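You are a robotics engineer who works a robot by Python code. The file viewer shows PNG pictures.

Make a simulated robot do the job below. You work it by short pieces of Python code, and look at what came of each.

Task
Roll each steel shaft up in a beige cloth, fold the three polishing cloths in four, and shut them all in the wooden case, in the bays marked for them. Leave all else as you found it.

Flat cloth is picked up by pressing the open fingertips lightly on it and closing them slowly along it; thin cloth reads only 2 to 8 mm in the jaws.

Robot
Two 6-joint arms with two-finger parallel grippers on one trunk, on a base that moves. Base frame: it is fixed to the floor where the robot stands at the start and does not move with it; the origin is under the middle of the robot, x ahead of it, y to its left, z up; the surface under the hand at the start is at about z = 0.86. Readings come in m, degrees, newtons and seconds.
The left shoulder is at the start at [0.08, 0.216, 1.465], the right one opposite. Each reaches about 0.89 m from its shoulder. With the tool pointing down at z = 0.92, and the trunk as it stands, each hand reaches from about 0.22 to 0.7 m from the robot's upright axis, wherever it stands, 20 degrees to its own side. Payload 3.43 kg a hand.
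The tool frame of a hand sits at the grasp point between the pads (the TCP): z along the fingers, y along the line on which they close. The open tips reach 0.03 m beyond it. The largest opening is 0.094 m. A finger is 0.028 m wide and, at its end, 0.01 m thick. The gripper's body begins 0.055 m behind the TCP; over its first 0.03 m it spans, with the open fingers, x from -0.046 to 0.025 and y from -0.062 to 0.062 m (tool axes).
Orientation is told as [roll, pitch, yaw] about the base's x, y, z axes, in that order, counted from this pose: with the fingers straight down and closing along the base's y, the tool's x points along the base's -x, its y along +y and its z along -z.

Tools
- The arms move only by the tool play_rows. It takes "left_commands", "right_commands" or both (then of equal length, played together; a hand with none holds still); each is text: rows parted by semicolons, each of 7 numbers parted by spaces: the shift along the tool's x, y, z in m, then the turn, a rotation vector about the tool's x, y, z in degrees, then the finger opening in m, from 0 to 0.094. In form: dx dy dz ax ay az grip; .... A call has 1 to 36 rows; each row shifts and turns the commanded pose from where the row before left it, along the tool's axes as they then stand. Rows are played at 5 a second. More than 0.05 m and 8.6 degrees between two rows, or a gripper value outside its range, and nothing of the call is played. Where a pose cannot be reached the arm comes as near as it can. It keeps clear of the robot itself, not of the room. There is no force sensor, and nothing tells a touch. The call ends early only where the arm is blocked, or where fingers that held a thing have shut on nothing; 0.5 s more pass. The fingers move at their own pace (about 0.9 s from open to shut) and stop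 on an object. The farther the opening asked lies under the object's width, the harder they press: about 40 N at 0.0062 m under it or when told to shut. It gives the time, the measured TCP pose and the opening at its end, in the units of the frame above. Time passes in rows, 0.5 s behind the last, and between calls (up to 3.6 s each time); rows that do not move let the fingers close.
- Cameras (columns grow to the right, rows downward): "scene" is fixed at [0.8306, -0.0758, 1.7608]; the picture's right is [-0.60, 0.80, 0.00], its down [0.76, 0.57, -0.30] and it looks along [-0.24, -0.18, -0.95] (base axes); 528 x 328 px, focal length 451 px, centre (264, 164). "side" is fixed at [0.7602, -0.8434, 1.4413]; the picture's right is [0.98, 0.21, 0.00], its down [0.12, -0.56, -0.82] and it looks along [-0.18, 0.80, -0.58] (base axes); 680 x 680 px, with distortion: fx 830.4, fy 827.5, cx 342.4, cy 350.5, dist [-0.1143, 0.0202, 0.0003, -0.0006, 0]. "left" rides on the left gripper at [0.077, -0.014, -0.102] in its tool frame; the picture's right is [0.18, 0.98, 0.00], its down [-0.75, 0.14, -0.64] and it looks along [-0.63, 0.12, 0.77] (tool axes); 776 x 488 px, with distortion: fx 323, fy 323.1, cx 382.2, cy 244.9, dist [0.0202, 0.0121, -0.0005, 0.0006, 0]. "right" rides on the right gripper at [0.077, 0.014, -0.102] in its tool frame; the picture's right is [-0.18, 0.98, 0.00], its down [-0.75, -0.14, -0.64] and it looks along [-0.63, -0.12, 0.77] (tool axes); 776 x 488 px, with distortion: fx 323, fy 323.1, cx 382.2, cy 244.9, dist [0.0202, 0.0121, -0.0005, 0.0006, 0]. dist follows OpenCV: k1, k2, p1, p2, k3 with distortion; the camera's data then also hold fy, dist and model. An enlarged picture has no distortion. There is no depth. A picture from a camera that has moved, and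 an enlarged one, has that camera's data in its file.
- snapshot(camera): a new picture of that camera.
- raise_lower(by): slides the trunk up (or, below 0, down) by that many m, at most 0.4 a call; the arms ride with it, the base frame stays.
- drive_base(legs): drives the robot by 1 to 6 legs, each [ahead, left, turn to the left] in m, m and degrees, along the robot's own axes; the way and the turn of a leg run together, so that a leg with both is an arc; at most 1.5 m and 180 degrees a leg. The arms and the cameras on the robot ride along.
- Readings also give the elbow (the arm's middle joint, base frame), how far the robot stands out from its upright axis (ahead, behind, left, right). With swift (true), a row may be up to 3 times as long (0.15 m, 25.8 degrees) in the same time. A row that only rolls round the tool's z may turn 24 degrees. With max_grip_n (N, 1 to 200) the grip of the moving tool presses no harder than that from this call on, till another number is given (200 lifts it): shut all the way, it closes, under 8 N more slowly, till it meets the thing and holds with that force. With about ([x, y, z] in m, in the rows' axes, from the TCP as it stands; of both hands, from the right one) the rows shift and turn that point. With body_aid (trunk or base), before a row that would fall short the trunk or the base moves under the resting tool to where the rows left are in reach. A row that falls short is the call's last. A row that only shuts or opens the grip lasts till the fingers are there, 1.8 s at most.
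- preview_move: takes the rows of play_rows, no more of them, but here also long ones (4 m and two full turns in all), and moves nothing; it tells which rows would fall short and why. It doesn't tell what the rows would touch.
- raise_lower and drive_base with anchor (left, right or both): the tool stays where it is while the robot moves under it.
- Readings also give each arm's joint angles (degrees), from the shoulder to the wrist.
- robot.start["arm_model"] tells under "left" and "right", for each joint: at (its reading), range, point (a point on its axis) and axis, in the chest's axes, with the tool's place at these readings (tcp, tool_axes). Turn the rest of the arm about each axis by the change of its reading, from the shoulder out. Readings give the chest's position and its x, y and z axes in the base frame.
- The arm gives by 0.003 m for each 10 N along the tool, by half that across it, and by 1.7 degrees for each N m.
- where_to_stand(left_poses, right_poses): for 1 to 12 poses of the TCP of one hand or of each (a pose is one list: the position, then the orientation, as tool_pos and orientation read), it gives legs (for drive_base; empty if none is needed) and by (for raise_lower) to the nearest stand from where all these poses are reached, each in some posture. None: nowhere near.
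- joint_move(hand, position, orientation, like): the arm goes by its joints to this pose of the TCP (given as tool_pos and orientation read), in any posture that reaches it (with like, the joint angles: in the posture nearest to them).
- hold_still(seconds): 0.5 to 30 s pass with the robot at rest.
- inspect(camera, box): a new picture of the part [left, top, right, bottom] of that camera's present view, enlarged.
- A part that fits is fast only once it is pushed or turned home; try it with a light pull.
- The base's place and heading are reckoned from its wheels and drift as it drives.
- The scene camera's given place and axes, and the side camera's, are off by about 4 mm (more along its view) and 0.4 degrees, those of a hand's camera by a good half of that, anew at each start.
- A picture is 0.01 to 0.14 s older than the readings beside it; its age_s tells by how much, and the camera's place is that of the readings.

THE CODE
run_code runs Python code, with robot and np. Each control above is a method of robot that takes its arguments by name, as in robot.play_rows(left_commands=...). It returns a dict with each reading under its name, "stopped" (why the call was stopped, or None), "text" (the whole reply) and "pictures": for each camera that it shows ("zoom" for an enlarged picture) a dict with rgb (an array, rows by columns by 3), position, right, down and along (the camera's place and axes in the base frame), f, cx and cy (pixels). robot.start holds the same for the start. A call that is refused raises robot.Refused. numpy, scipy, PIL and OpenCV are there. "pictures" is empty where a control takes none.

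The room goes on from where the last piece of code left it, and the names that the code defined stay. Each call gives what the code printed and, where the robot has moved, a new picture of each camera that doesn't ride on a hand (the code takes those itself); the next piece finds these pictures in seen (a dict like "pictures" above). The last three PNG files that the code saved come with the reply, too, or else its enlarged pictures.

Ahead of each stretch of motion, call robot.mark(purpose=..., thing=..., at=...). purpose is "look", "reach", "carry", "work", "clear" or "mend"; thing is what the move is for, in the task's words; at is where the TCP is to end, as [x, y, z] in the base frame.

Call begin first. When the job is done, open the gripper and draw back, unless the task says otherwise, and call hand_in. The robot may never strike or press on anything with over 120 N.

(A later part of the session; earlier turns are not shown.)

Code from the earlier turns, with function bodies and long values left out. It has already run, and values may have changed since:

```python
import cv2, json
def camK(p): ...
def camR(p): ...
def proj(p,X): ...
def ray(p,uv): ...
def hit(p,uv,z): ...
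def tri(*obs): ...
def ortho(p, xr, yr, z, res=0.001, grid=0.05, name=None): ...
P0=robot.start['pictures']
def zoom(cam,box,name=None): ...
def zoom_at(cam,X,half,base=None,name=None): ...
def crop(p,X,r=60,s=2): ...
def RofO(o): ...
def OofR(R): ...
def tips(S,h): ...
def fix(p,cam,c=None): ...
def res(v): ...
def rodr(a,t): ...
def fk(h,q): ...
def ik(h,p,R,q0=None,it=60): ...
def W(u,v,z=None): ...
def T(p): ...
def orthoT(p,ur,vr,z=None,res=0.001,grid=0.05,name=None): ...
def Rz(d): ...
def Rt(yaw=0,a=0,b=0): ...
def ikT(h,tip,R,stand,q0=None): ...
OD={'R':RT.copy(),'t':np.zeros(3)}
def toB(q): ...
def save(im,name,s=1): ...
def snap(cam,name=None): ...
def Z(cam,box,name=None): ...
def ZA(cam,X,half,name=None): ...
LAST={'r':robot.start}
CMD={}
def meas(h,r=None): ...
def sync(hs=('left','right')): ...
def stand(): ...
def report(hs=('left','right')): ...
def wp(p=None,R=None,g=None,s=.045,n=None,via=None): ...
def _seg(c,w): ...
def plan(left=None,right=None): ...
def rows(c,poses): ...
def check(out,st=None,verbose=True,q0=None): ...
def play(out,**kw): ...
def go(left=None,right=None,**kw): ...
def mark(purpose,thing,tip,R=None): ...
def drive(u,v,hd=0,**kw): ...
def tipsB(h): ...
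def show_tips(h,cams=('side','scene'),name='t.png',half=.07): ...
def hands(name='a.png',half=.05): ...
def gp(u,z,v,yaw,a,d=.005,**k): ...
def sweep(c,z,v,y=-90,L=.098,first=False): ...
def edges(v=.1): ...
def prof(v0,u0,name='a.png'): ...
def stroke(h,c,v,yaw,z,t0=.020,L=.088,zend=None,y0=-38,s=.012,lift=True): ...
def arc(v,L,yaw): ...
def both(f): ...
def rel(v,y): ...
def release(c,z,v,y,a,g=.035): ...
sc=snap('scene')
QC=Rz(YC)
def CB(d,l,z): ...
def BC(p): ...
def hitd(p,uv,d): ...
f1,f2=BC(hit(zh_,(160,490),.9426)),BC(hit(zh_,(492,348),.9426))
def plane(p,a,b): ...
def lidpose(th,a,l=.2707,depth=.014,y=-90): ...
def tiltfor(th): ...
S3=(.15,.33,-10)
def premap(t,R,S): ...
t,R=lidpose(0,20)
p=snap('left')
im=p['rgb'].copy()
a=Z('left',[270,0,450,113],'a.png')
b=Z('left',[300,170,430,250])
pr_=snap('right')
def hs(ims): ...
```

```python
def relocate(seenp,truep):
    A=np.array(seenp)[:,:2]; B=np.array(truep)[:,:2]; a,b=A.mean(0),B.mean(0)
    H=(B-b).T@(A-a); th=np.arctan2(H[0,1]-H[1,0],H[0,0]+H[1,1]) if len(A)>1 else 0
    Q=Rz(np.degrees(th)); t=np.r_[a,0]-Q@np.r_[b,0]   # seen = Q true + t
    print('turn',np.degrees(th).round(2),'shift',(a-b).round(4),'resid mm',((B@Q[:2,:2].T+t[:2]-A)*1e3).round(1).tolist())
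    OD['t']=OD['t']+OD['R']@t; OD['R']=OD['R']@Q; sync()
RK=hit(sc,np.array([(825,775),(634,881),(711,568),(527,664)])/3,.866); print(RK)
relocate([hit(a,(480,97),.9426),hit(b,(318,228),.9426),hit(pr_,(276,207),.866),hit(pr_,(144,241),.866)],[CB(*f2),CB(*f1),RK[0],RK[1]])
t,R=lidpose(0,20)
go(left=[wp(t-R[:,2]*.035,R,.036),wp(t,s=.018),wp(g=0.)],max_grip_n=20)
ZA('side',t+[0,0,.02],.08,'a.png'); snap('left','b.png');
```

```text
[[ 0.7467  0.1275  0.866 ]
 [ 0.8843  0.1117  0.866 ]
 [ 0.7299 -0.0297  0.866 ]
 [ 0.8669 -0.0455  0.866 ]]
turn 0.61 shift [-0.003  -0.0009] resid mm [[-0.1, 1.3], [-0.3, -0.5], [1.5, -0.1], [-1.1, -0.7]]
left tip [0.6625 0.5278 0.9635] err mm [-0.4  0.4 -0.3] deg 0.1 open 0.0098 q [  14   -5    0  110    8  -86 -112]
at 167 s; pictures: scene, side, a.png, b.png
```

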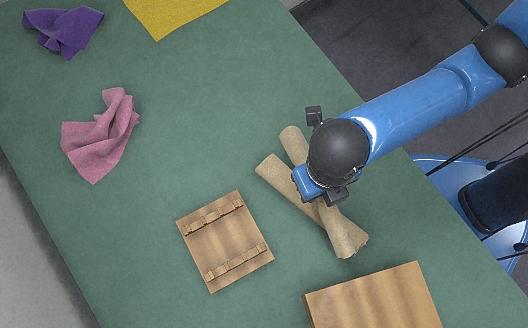

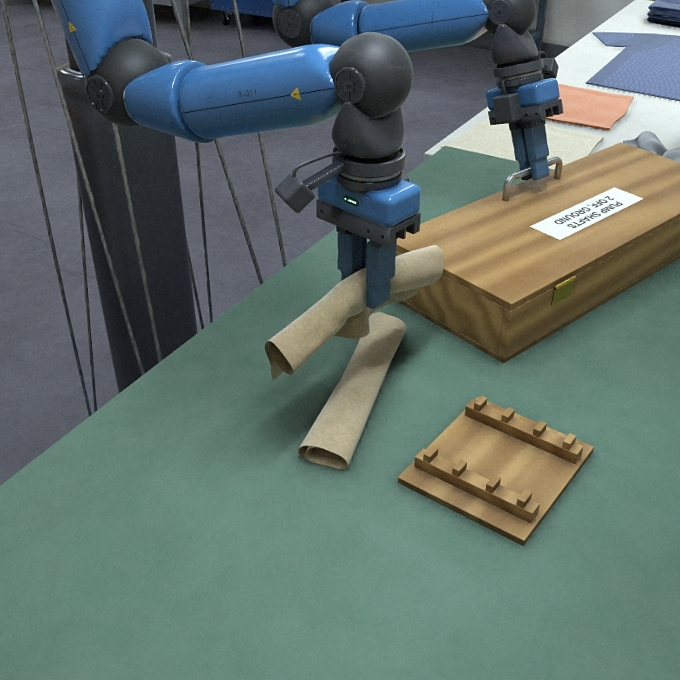

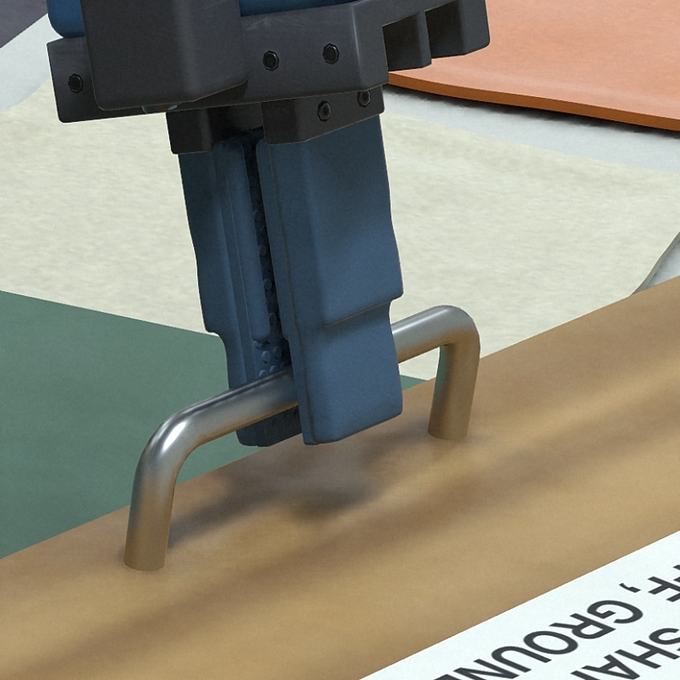

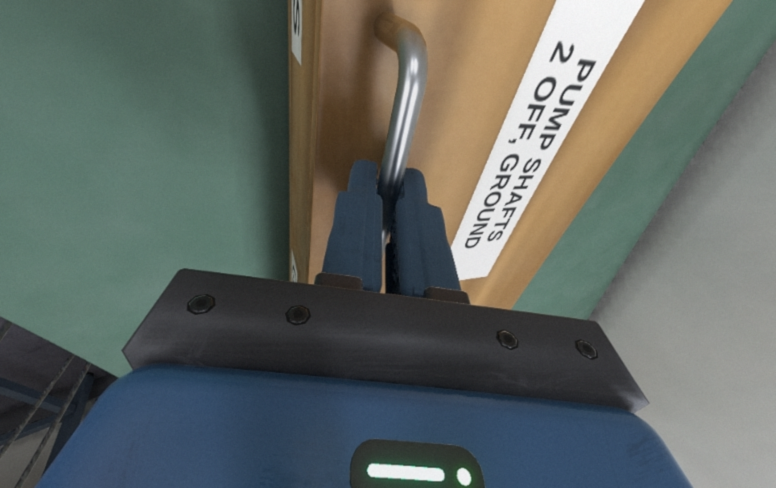

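```python
def lidwps(ths,**k): return [wp(*lidpose(th,tiltfor(th),**k)) for th in ths]
t,R=lidpose(100,tiltfor(100)); mark('work','wooden case',t,R)
go(left=lidwps([2,6,12,19,27,35,43,50]))
snap('left','a.png'); ZA('side',CB(.1,.2,.95),.2,'b.png');
```

```text
left tip [0.7585 0.4947 1.0936] err mm [-0.8  0.6  0.8] deg 0.4 open 0.0098 q [  10    8    0  115   10  -93 -106]
at 170 s; pictures: scene, side, a.png, b.png
```

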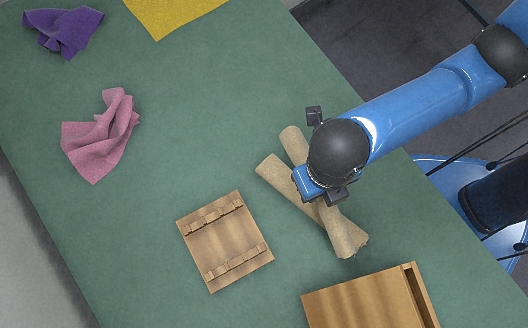

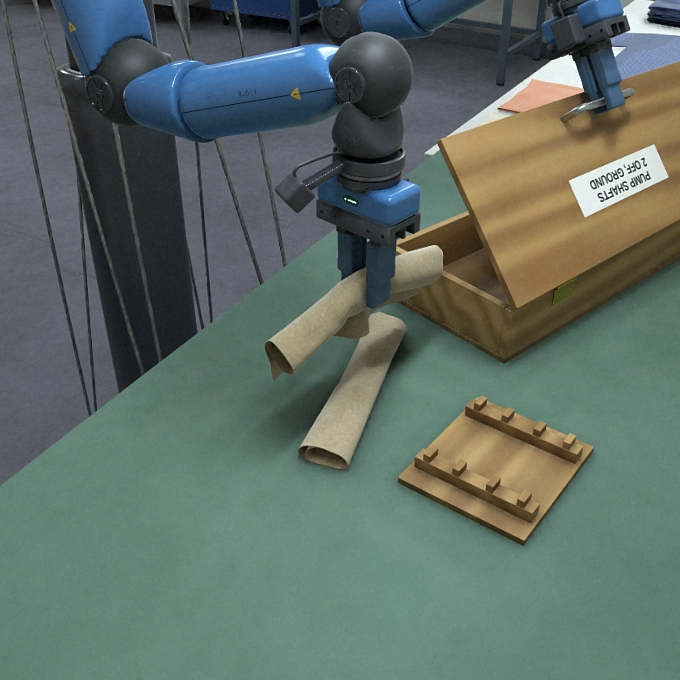

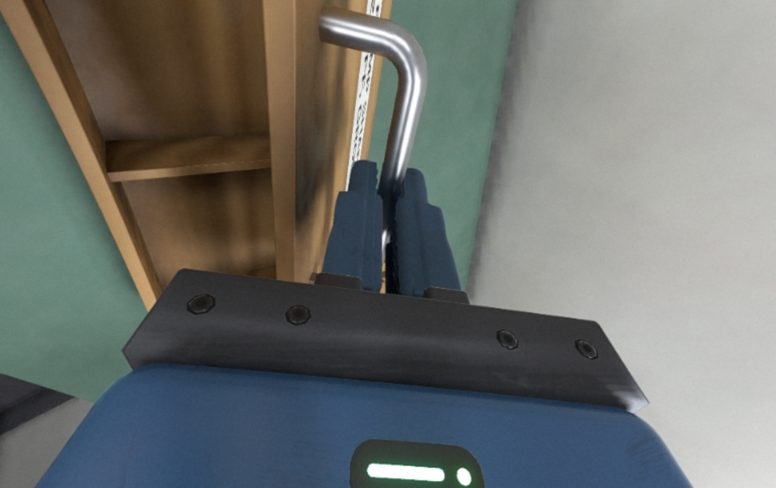

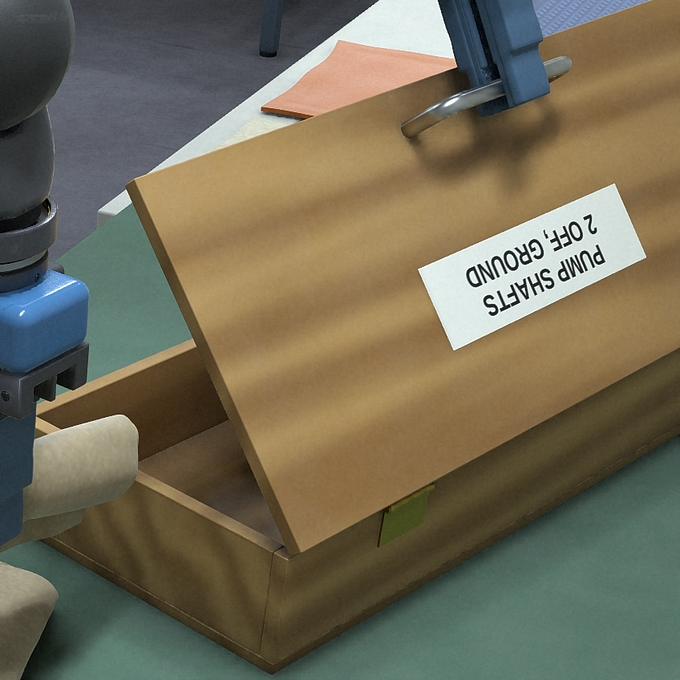

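```python
go(left=lidwps([58,66,74,82,89,94]))
pa=snap('left','a.png')
for th in(98,101,104):
    go(left=lidwps([th])); err=(meas('left')[0]-CMD['left'][0])@QC; print(th,err)
    if err[0]<-.002: break
snap('left','b.png');
```

```text
left tip [0.8922 0.449  1.1044] err mm [0.8 0.3 0.2] deg 0.4 open 0.0098 q [   4   39    0   73    4  -96 -102]
left tip [0.9032 0.4452 1.0999] err mm [0.6 0.4 0.3] deg 0.5 open 0.0098 q [   3   43    0   65    3  -95 -102]
98 [0.0004 0.0006 0.0003]
left tip [0.9111 0.4425 1.0961] err mm [0.3 0.5 0.5] deg 0.4 open 0.0098 q [   3   47    0   58    2  -94 -102]
101 [0.0001 0.0006 0.0005]
left tip [0.9177 0.4403 1.0924] err mm [-1.   1.   1.1] deg 0.4 open 0.0098 q [   2   51    0   49    2  -92 -102]
104 [-0.0013  0.0007  0.0011]
at 174 s; pictures: scene, side, a.png, b.png
```

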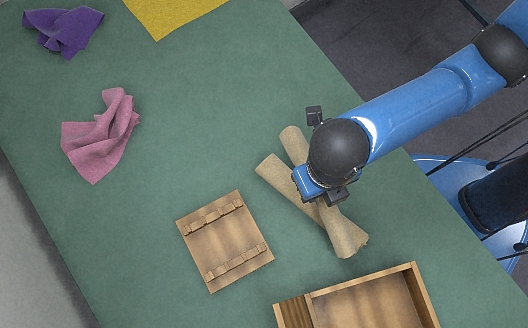

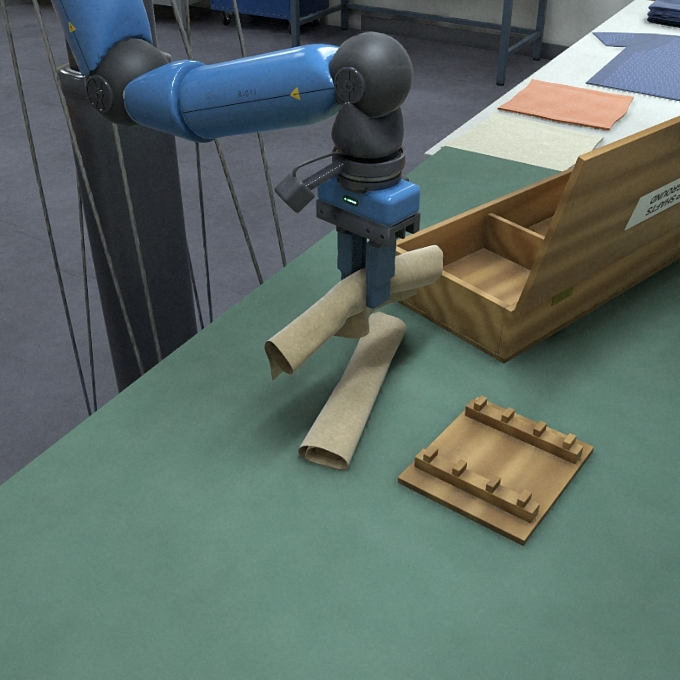

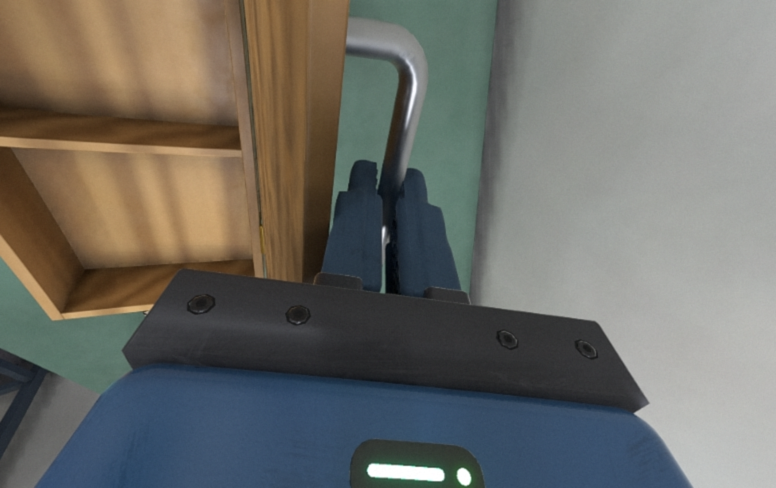

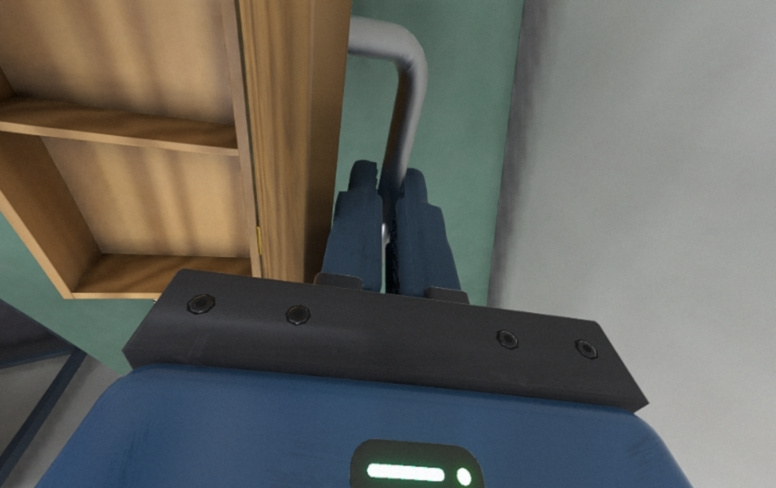

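```python
z0=Z('left',[330,120,450,220])
go(left=[wp(g=.02,n=2),wp()])
z1=Z('left',[330,120,450,220]); save(hs([z0,z1]),'a.png')
```

```text
left tip [0.9187 0.4381 1.0909] err mm [-0.1 -1.1 -0.4] deg 0.1 open 0.0196 q [   2   51    0   49    2  -92 -101]
at 175 s; pictures: scene, side, a.png
```

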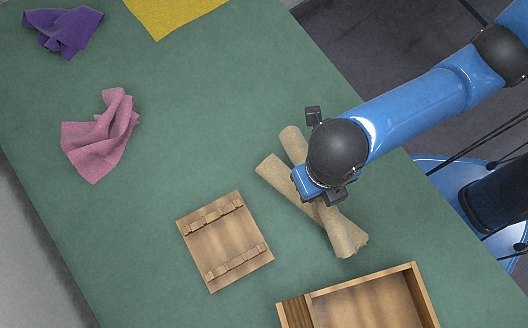

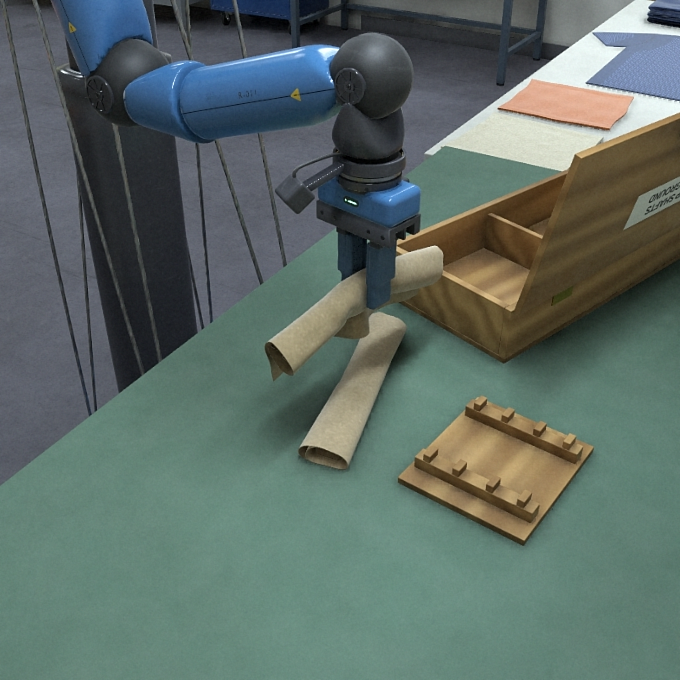

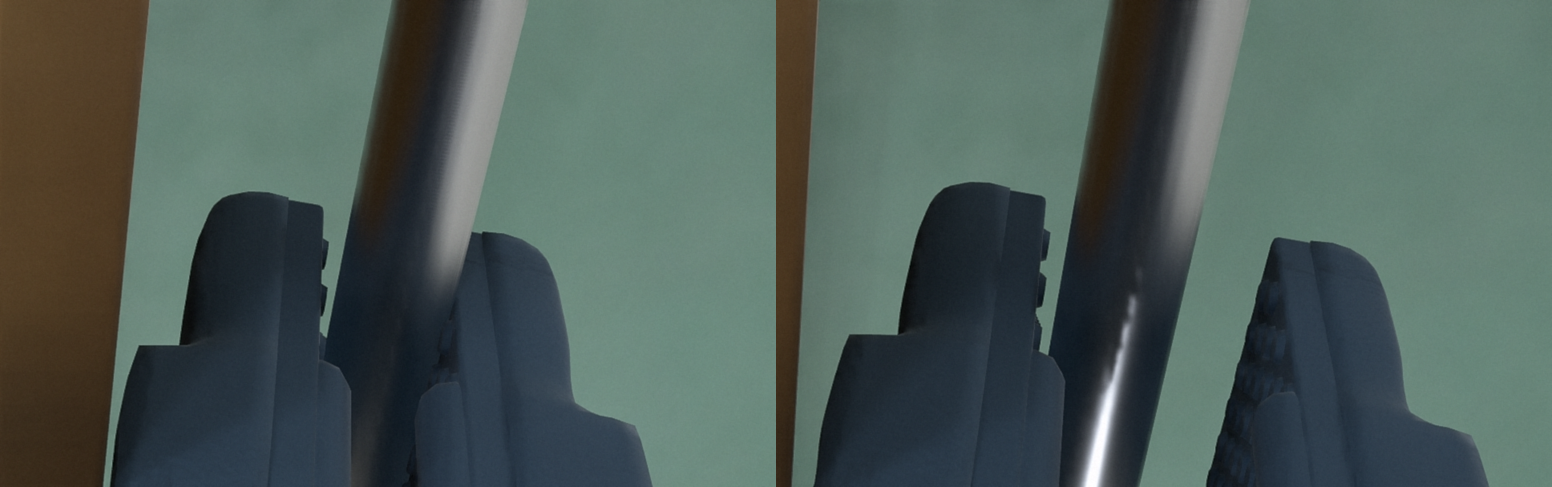

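```python
go(left=[wp(*lidpose(100,7)),wp()])
z1=Z('left',[330,120,450,220]); save(hs([z1,snap('left')]),'a.png')
sc=snap('scene'); ZA('scene',CB(.1,0,.93),.12,'b.png');
```

```text
left tip [0.9065 0.4433 1.0966] err mm [-0.4 -0.  -0.2] deg 0.3 open 0.0196 q [   2   49    0   53    2  -96 -101]
at 176 s; pictures: scene, side, a.png, b.png
```

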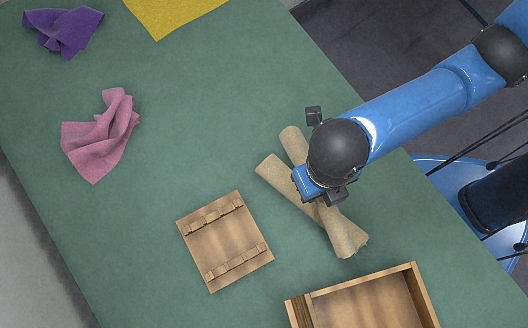

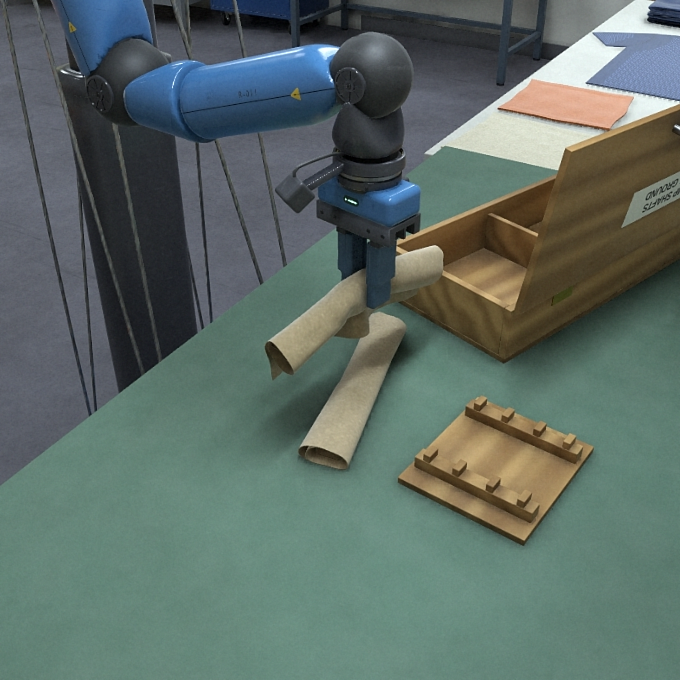

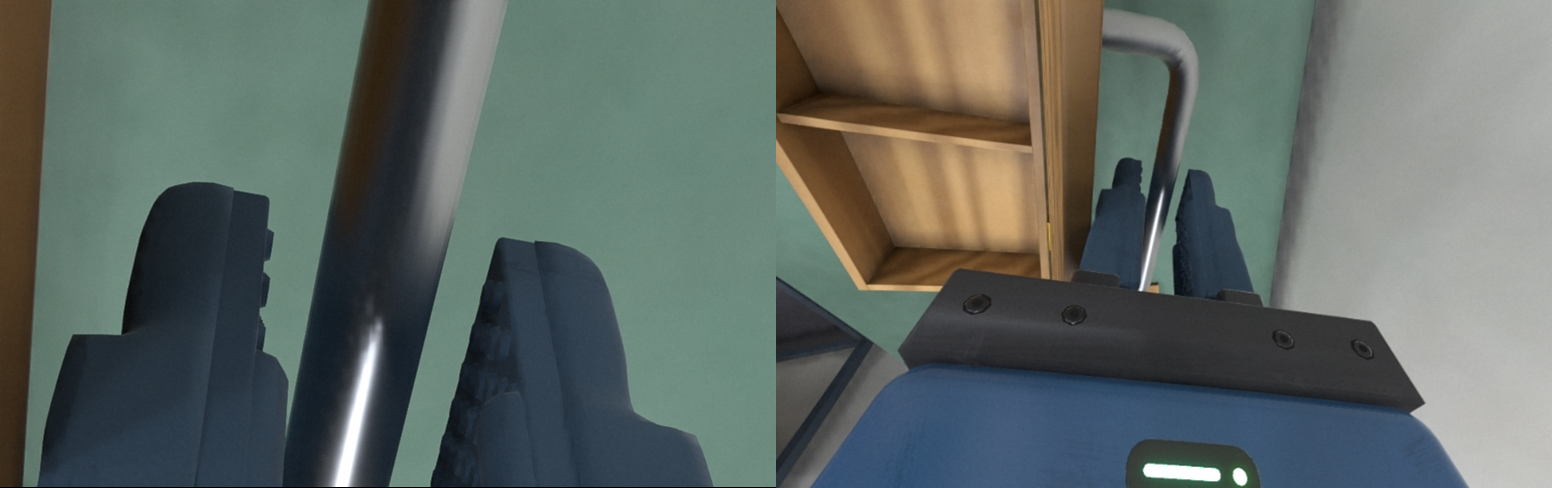

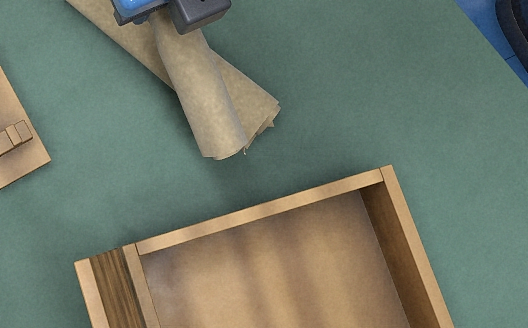

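```python
for zc_ in(1.505,1.46,1.40):
  s=stand(); s=(s[0],s[1],s[2],zc_)
  for th in(106,110,115,120):
    o=[]
    for a in(0,4,8,12,16):
        q,e=ikT('left',*lidpose(th,a),s,LAST['r']['left_joint angles']); o.append((a,int(q[3]),int(q[5]),round(float(e),3)))
    print(zc_,th,o)
sc=snap('scene'); z=ZA('scene',CB(.1,0,.93),.12)
print(BC(hit(z,(392,165),.9335)),BC(hit(z,(138,243),.9335)))
```

```text
1.505 106 [(0, 15, -82, 0.003), (4, 33, -88, 0.0), (8, 43, -89, 0.0), (12, 51, -88, 0.0), (16, 57, -87, 0.0)]
1.505 110 [(0, 23, -86, 0.017), (4, 12, -76, 0.001), (8, 34, -84, 0.0), (12, 44, -84, 0.0), (16, 51, -83, 0.0)]
1.505 115 [(0, 22, -84, 0.032), (4, 22, -81, 0.018), (8, 9, -70, 0.003), (12, 32, -78, 0.0), (16, 42, -78, 0.0)]
1.505 120 [(0, 22, -84, 0.047), (4, 22, -80, 0.033), (8, 22, -75, 0.02), (12, 17, -69, 0.005), (16, 30, -71, 0.0)]
1.46 106 [(0, 29, -94, 0.0), (4, 41, -96, 0.0), (8, 50, -96, 0.0), (12, 56, -95, 0.0), (16, 62, -94, 0.0)]
1.46 110 [(0, 17, -87, 0.005), (4, 31, -90, 0.0), (8, 43, -92, 0.0), (12, 50, -92, 0.0), (16, 57, -90, 0.0)]
1.46 115 [(0, 22, -88, 0.022), (4, 18, -82, 0.006), (8, 31, -85, 0.0), (12, 42, -86, 0.0), (16, 49, -86, 0.0)]
1.46 120 [(0, 22, -87, 0.035), (4, 22, -83, 0.022), (8, 18, -77, 0.007), (12, 30, -79, 0.0), (16, 41, -81, 0.0)]
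1.4 106 [(0, 38, -103, 0.0), (4, 47, -104, 0.0), (8, 55, -104, 0.0), (12, 61, -103, 0.0), (16, 66, -101, 0.0)]
1.4 110 [(0, 26, -96, 0.0), (4, 40, -100, 0.0), (8, 49, -100, 0.0), (12, 56, -100, 0.0), (16, 62, -98, 0.0)]
1.4 115 [(0, 20, -92, 0.013), (4, 27, -92, 0.0), (8, 40, -95, 0.0), (12, 49, -95, 0.0), (16, 56, -94, 0.0)]
1.4 120 [(0, 22, -92, 0.025), (4, 18, -87, 0.013), (8, 27, -87, 0.0), (12, 40, -90, 0.0), (16, 49, -90, 0.0)]
[ 0.001  -0.0003  0.9335] [0.1987 0.0006 0.9335]
at 176 s; pictures: 480_zoom.png
```

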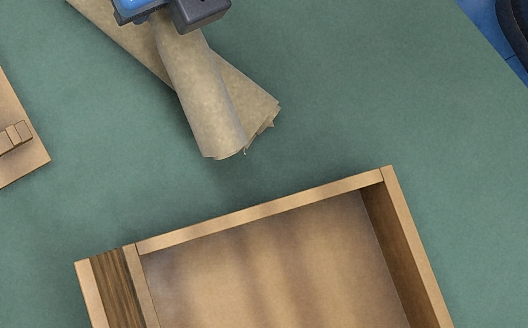

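```python
go(left=[wp(*lidpose(104,5.5,depth=.011)),wp(*lidpose(108,4.5,depth=.009)),wp()])
z1=Z('left',[330,120,450,220]); save(hs([z1,snap('left')]),'a.png')
z=ZA('scene',CB(.2,0,1.0),.12,'b.png');
```

```text
left tip [0.9243 0.4378 1.0903] err mm [-4.2  1.9  0.6] deg 0.5 open 0.0206 q [   2   60    0   31    1  -87 -101]
at 177 s; pictures: scene, side, a.png, b.png
```

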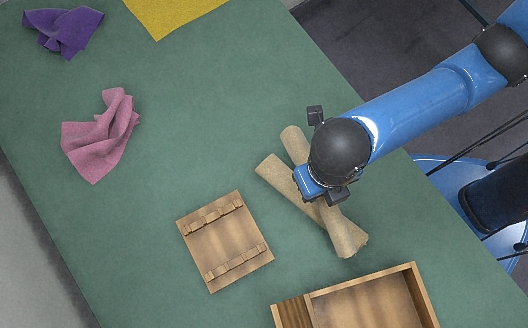

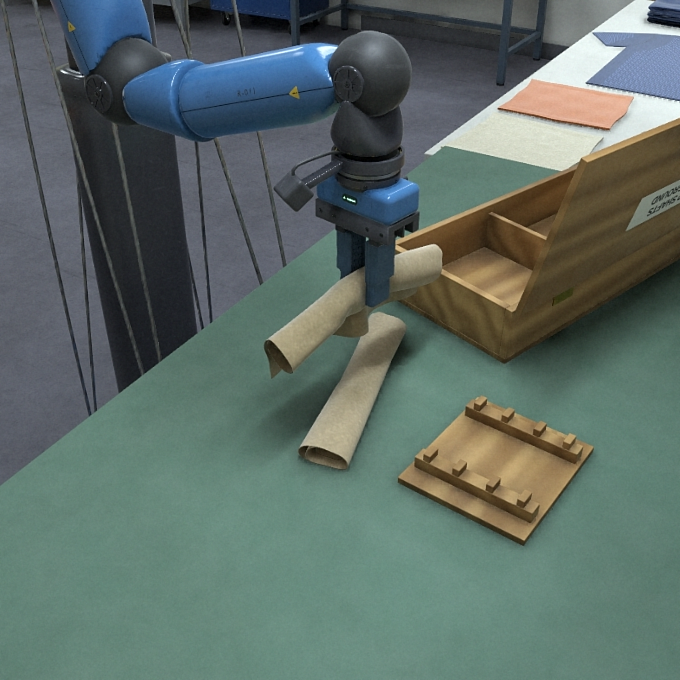

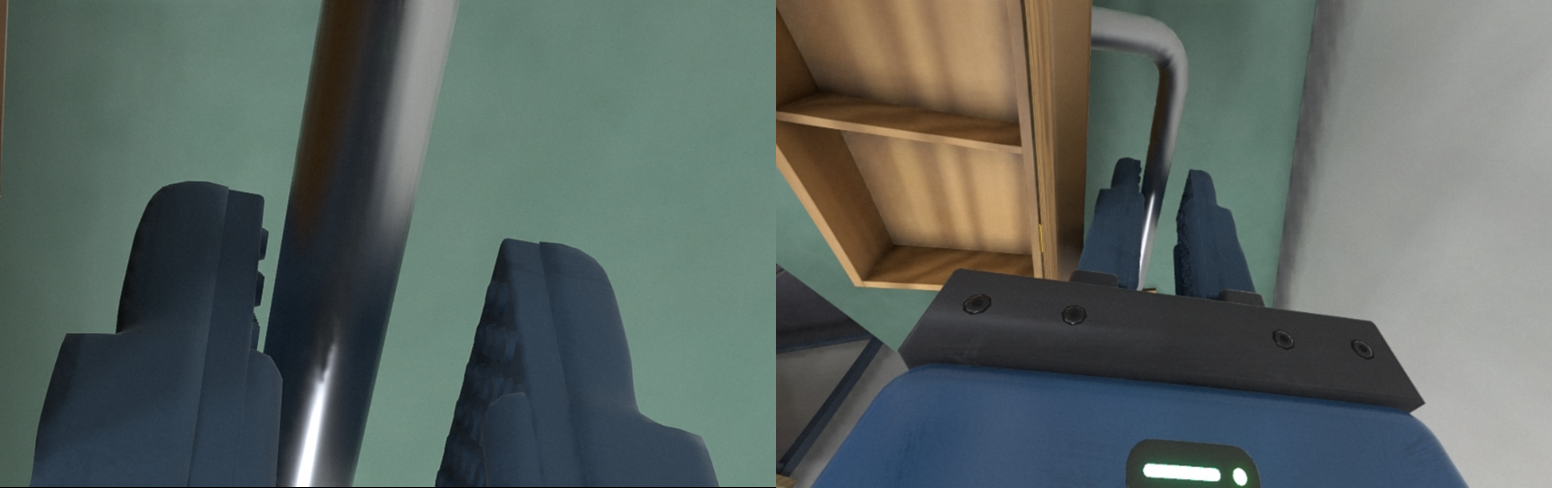

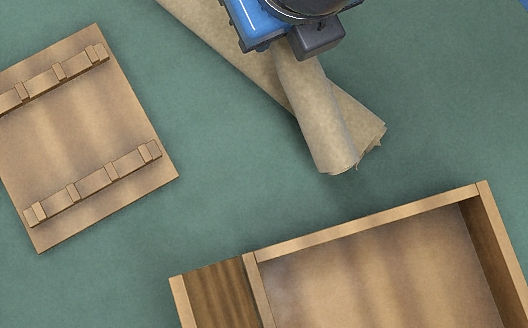

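```python
t,R=lidpose(105.8,3.5,depth=.009); park=np.array([.50,.56,1.0])
mark('clear','wooden case',park)
go(left=[wp(t,R),wp(t-R[:,2]*.025,s=.009),wp(t-R[:,2]*.048,QC@Rt(-90,8),s=.012)])
ZA('side',CB(.2,.1,1.0),.2,'b.png')
pm=snap('left')
go(left=[wp(park,QC@Rt(0,22),.05,via=[[.80,.48,1.17],[.62,.55,1.10]])])
pl_=snap('left'); save(hs([pm,pl_]),'a.png')
```

```text
left tip [0.9188 0.4394 1.1412] err mm [-0.8  0.4 -0.1] deg 0.2 open 0.0197 q [   2   53    0   54    2  -99 -101]
left 11 rows; short: [(2, 0.008), (3, 0.02), (4, 0.022), (5, 0.014)] max joint step 18 elbow min 71.0 wrist -115.0 -87.0
Traceback (most recent call last):
  File "code77", line 7, in <module>
    go(left=[wp(park,QC@Rt(0,22),.05,via=[[.80,.48,1.17],[.62,.55,1.10]])])
    ~~^^^^^^^^^^^^^^^^^^^^^^^^^^^^^^^^^^^^^^^^^^^^^^^^^^^^^^^^^^^^^^^^^^^^^
  File "code12", line 86, in go
    if not check(out,verbose=False): raise RuntimeError('out of reach')
                                     ^^^^^^^^^^^^^^^^^^^^^^^^^^^^^^^^^^
RuntimeError: out of reach
at 178 s; pictures: scene, side, b.png
```

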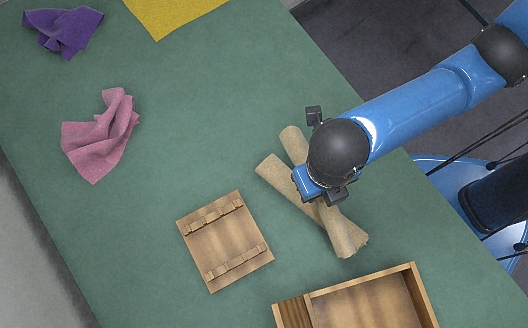

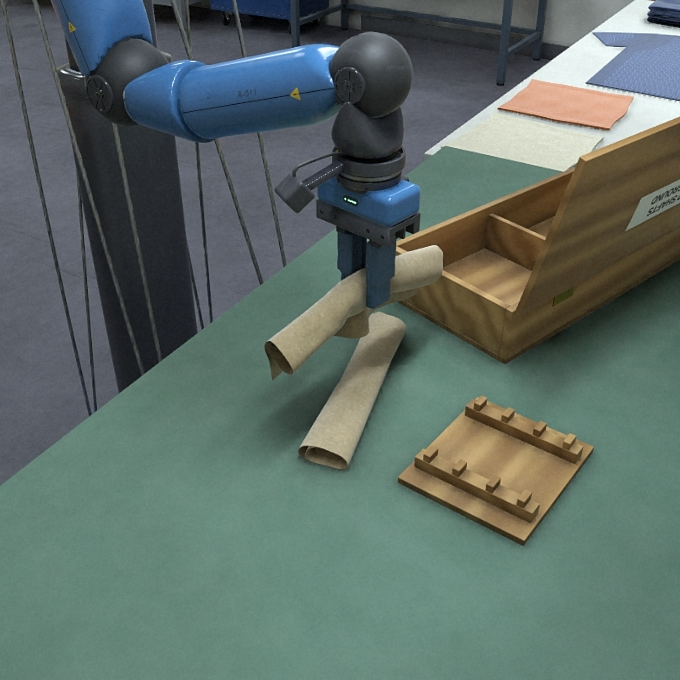

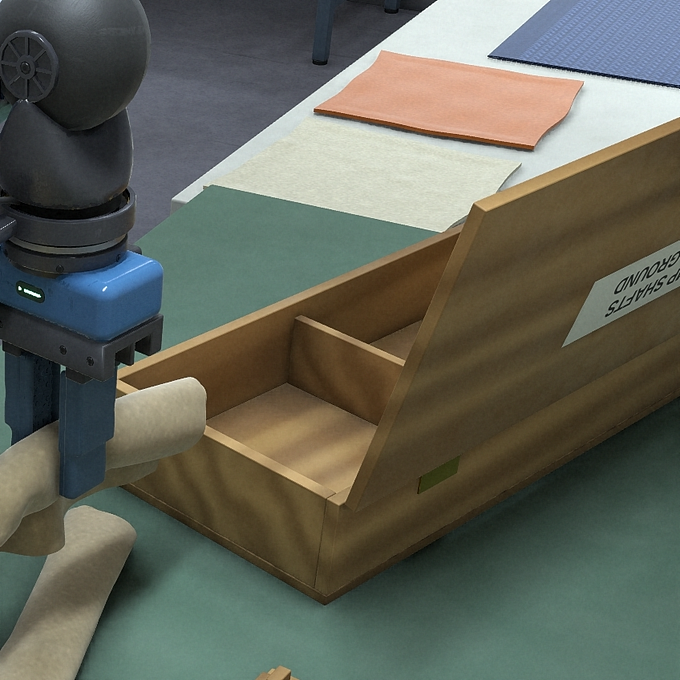

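```python
print(BC(meas('left')[0]))
go(left=[wp(CB(.285,.272,1.168),QC@Rt(-85,18),s=.02),wp(CB(.20,.275,1.16),QC@Rt(-65,28)),wp(park,QC@Rt(0,24),.05,via=[CB(.05,.28,1.10)])])
pl_=snap('left'); save(hs([pm,pl_]),'a.png')
```

```text
[0.2996 0.2708 1.1412]
left tip [0.5578 0.5496 1.0303] err mm [ 57.8 -10.4  30.3] deg 11.5 open 0.0468 q [ 23 -22   0 135  12 -91 -41]
at 182 s; pictures: scene, side, a.png
```

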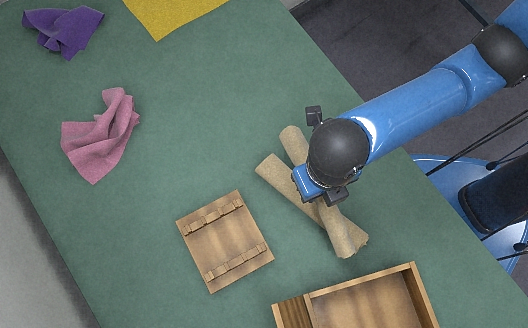

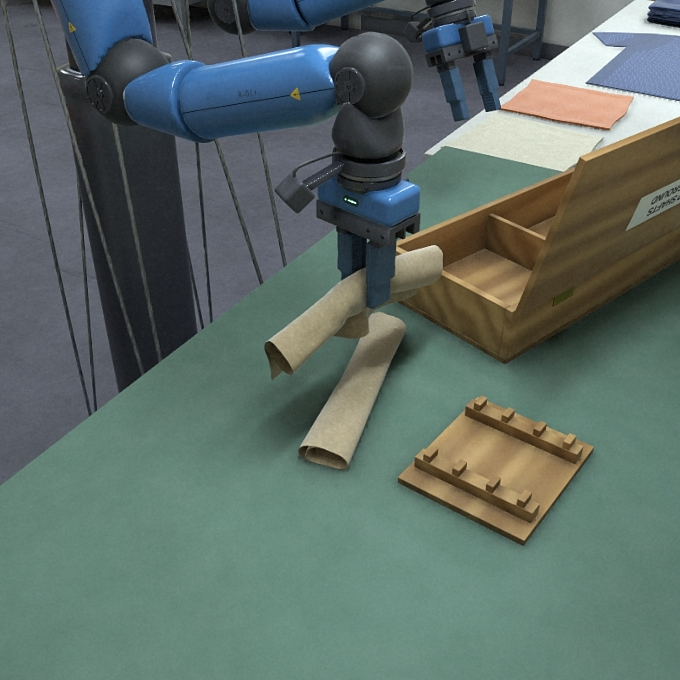

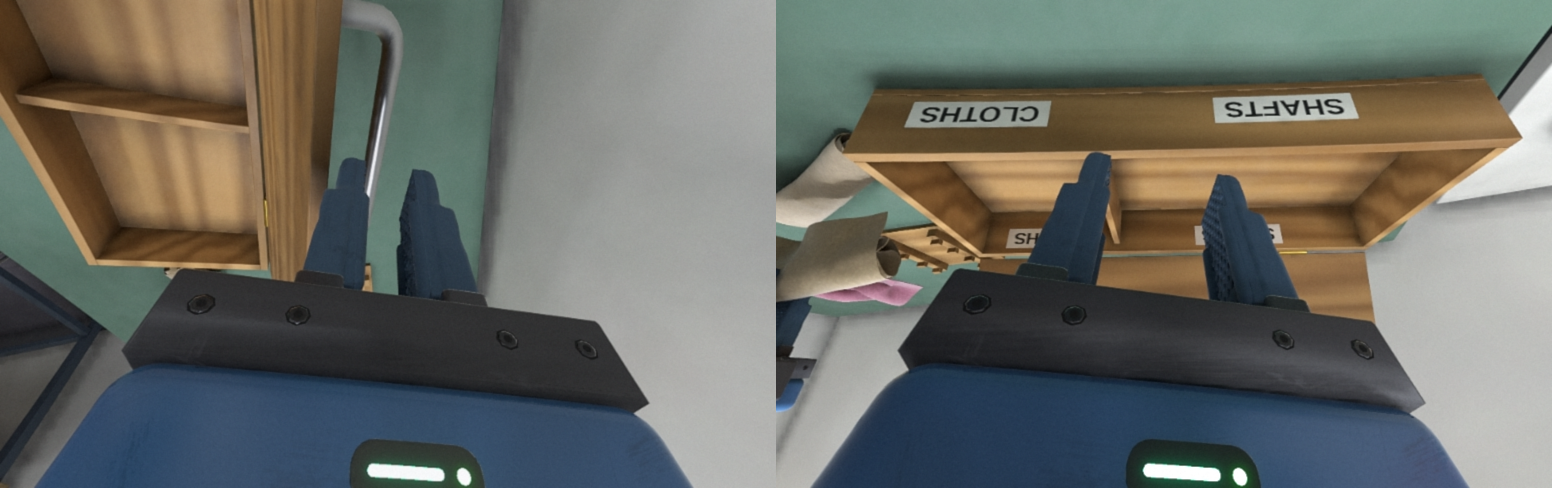

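```python
print(LAST['r']['text'][:500]); print({k:v for k,v in LAST['r'].items() if k not in robot.start}); sync()
zz=ZA('side',CB(.05,.2,.9),.08,'a.png')
def orthoC(p,dr,lr,z,res=.0005,grid=.02,name=None):
    q=dict(p); q['position']=BC(p['position'])
    for k in('right','down','along'): q[k]=p[k]@QC
    return ortho(q,dr,lr,z,res,grid,name)
orthoC(pm,(-.02,.24),(-.02,.4),.866,.0004,name='b.png'); orthoC(pl_,(-.02,.24),(-.03,.57),.9335,.0005,name='c.png');
```

```text
time: 181.5
left_tool_pos: [0.686, 0.3591, 1.0575]
left_orientation: [5.7, -24.1, -49.0]
left_opening: 0.0468
left_joint angles: [23.3, -22.5, 0.0, 135.2, 12.5, -91.1, -41.1]
left_elbow: [0.309, 0.431, 1.156]
left hand out of reach, approached as far as the arm can: row 13 (row 13: the arm would meet the robot's body; short by 0.025 m and 4.0 degrees)
right_tool_pos: [0.6243, -0.1105, 1.0135]
right_orientation: [0.3, 0.2, 60.8]
right_opening: 0.0244
right_joint angles: [-7.2, 13.7, 0.0, 93.4, -0
{'left hand out of reach, approached as far as the arm can': "row 13 (row 13: the arm would meet the robot's body; short by 0.025 m and 4.0 degrees)", "left joints allow a turn about the tool's z of": [130.0, -210.0]}
at 182 s; pictures: a.png, b.png, c.png
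```

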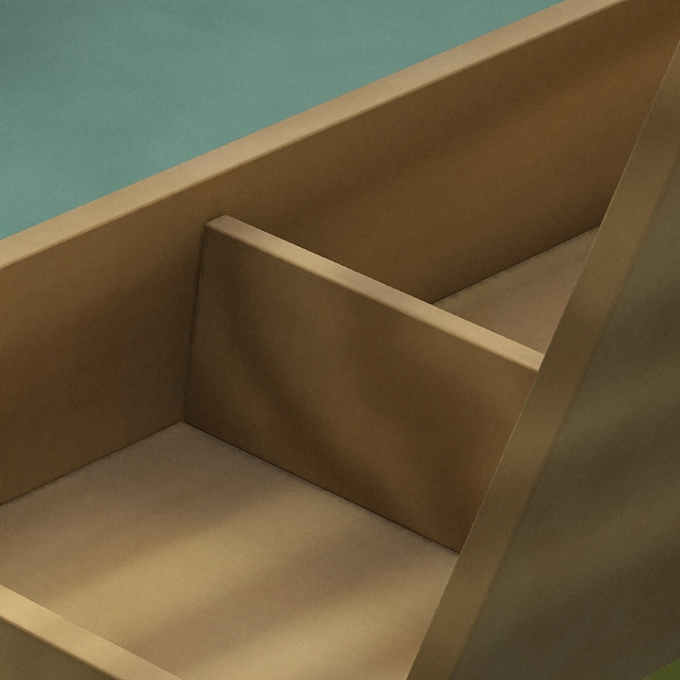

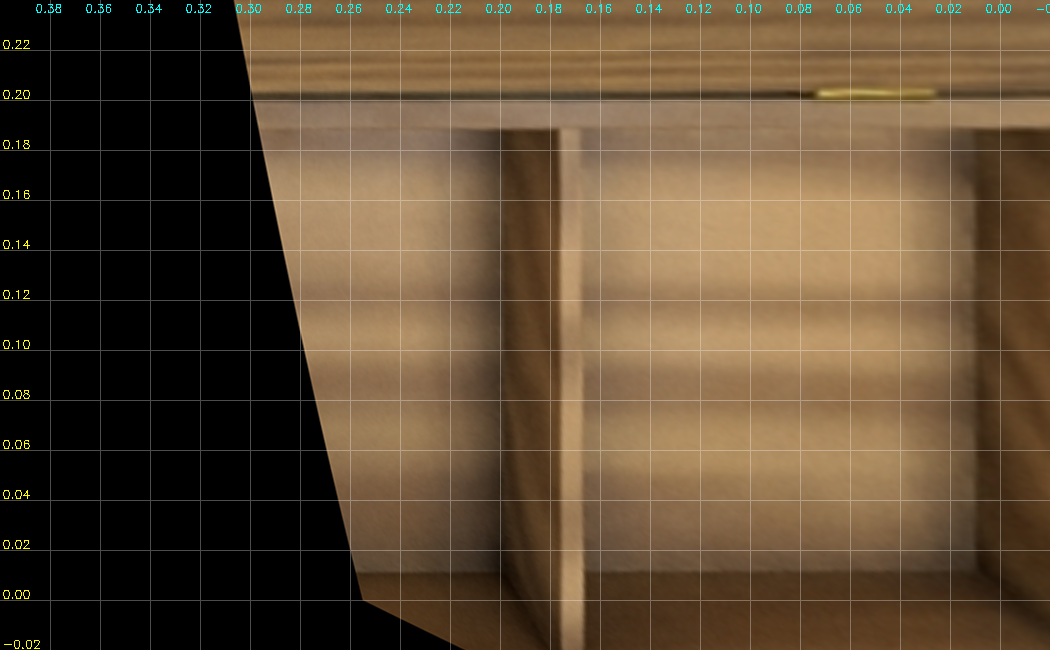

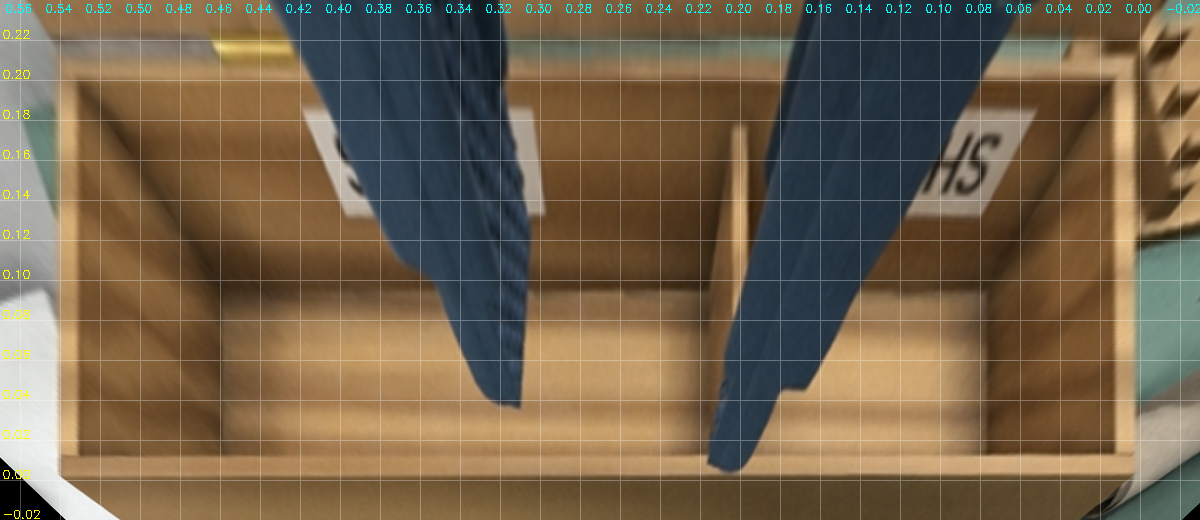

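```python
def prev(out):
    n=len(next(iter(out.values()))); 
    r=robot.preview_move(**{h+'_commands':rows(CMD[h],ps[:36]) for h,ps in out.items()}); return r['text']
print(prev(plan(right=[wp(CMD['right'][0]+[0,0,.03])])))
print(prev(plan(left=[wp(park,QC@Rt(0,24))])))
S4=(.15,.52,15)
for zc_ in(1.505,1.45,1.42):
    o=[]
    for t,R in((CB(.165,.366,1.0),QC@Rt(90,12)),(CB(.165,.366,.92),QC@Rt(90,12)),(CB(.135,.366,.872),QC@Rt(90,5)),(CB(.055,.366,.872),QC@Rt(90,0)),((.625,.08,.864),Rt(102)),((.625,.08,1.01),Rt(102,10))):
        q,e=ikT('right',t,R,(*S4,zc_)); o.append((int(q[3]),int(q[5]),int(q[6]),round(float(e),3)))
    print(zc_,o)
print('leg',T(hit(fix(P0['left'],'left'),[(517,122),(572,123)],0)))
```

```text
every row is in reach
left hand would fall short: row 1, 2 (row 1: the arm would meet the robot's body; short by 0.033 m and 6.0 degrees; no clear posture reaches the last pose from here; it does with the base 0.071 m ahead and 0.071 to the left; it does with the tool turned by [14.0, 3.0, 4.0] degrees about the base axes; with body_aid the robot looks for a place from which the rows are in reach)
1.505 [(62, -88, -43, 0.0), (42, -72, -41, 0.0), (16, -59, -41, 0.0), (47, -77, -38, 0.0), (74, -85, -138, 0.0), (105, -105, -139, 0.0)]
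1.45 [(70, -97, -45, 0.0), (57, -84, -43, 0.0), (47, -79, -42, 0.0), (62, -89, -38, 0.0), (85, -96, -138, 0.0), (111, -114, -138, 0.0)]
1.42 [(74, -102, -46, 0.0), (63, -89, -44, 0.0), (54, -86, -43, 0.0), (68, -95, -38, 0.0), (90, -101, -138, 0.0), (114, -115, -137, 0.032)]
leg [[0.4491 0.7849 0.    ]
 [0.366  0.9487 0.    ]]
at 182 s; pictures: scene, side
```

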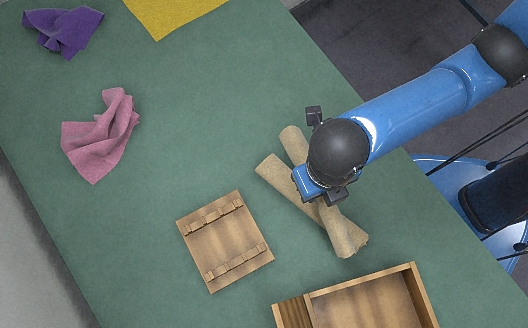

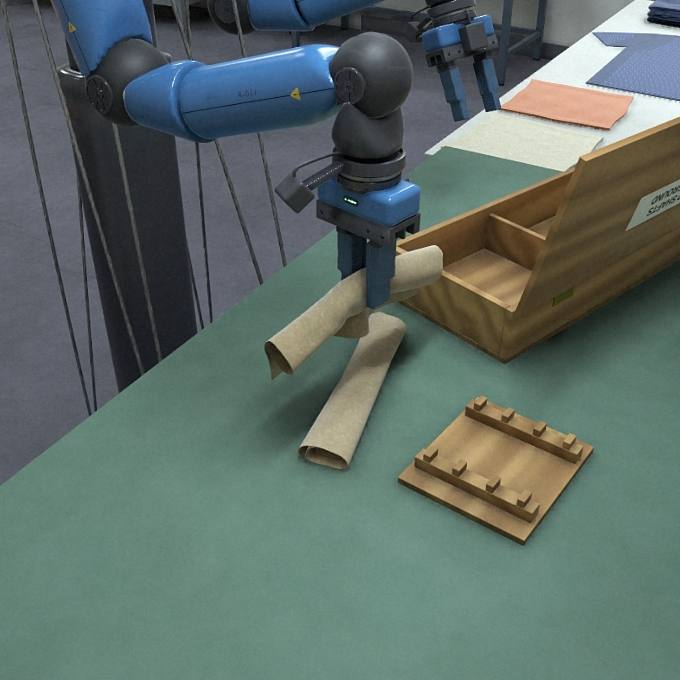

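```python
_play=play
def play(out,**kw):
    n=len(next(iter(out.values()))); k=int(np.ceil(n/36)); m=int(np.ceil(n/k))
    for i in range(0,n,m):
        r=robot.play_rows(**{h+'_commands':rows(CMD[h],ps[i:i+m]) for h,ps in out.items()},**kw); LAST['r']=r
        for h,ps in out.items(): CMD[h]=ps[i:i+m][-1]
        short=[(k_,v_) for k_,v_ in r.items() if 'out of reach' in k_]
        if r['stopped'] or short:
            report(list(out)); print(short); sync(list(out)); raise RuntimeError('stopped')
    report(list(out)); return r
def go(left=None,right=None,**kw):
    out=plan(left,right); tx=prev(out)
    if 'every row is in reach' not in tx: check(out); raise RuntimeError(tx)
    if len(next(iter(out.values())))>36 and not check(out,verbose=False): raise RuntimeError('out of reach')
    return play(out,**kw)
mark('carry','rolled steel shaft',CB(.135,.366,.872))
go(right=[wp(CMD['right'][0]+[0,0,.032],Rz(-8)@CMD['right'][1])])
drive(.15,.53,15); report()
pr_=snap('right'); pl_=snap('left'); save(hs([pl_,pr_]),'a.png'); orthoC(pr_,(-.04,.24),(-.03,.57),.9335,.0005,name='c.png');
```

```text
right tip [0.6265 0.0872 1.0156] err mm [-0.6  0.4  0.1] deg 0.2 open 0.0244 q [  -7   15    0   98    0 -113  -73]
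stand [ 0.1499  0.5316 14.6889  1.5045] None [0.56, 0.39, 0.35, 0.35]
left tip [0.4298 0.8955 1.0297] err mm [0. 0. 0.] deg 0.0 open 0.0468 q [ 23 -22   0 135  12 -91 -41]
right tip [0.6853 0.5034 1.0161] err mm [0. 0. 0.] deg 0.0 open 0.0244 q [  -7   15    0   98    0 -113  -73]
at 185 s; pictures: scene, side, a.png, c.png
```

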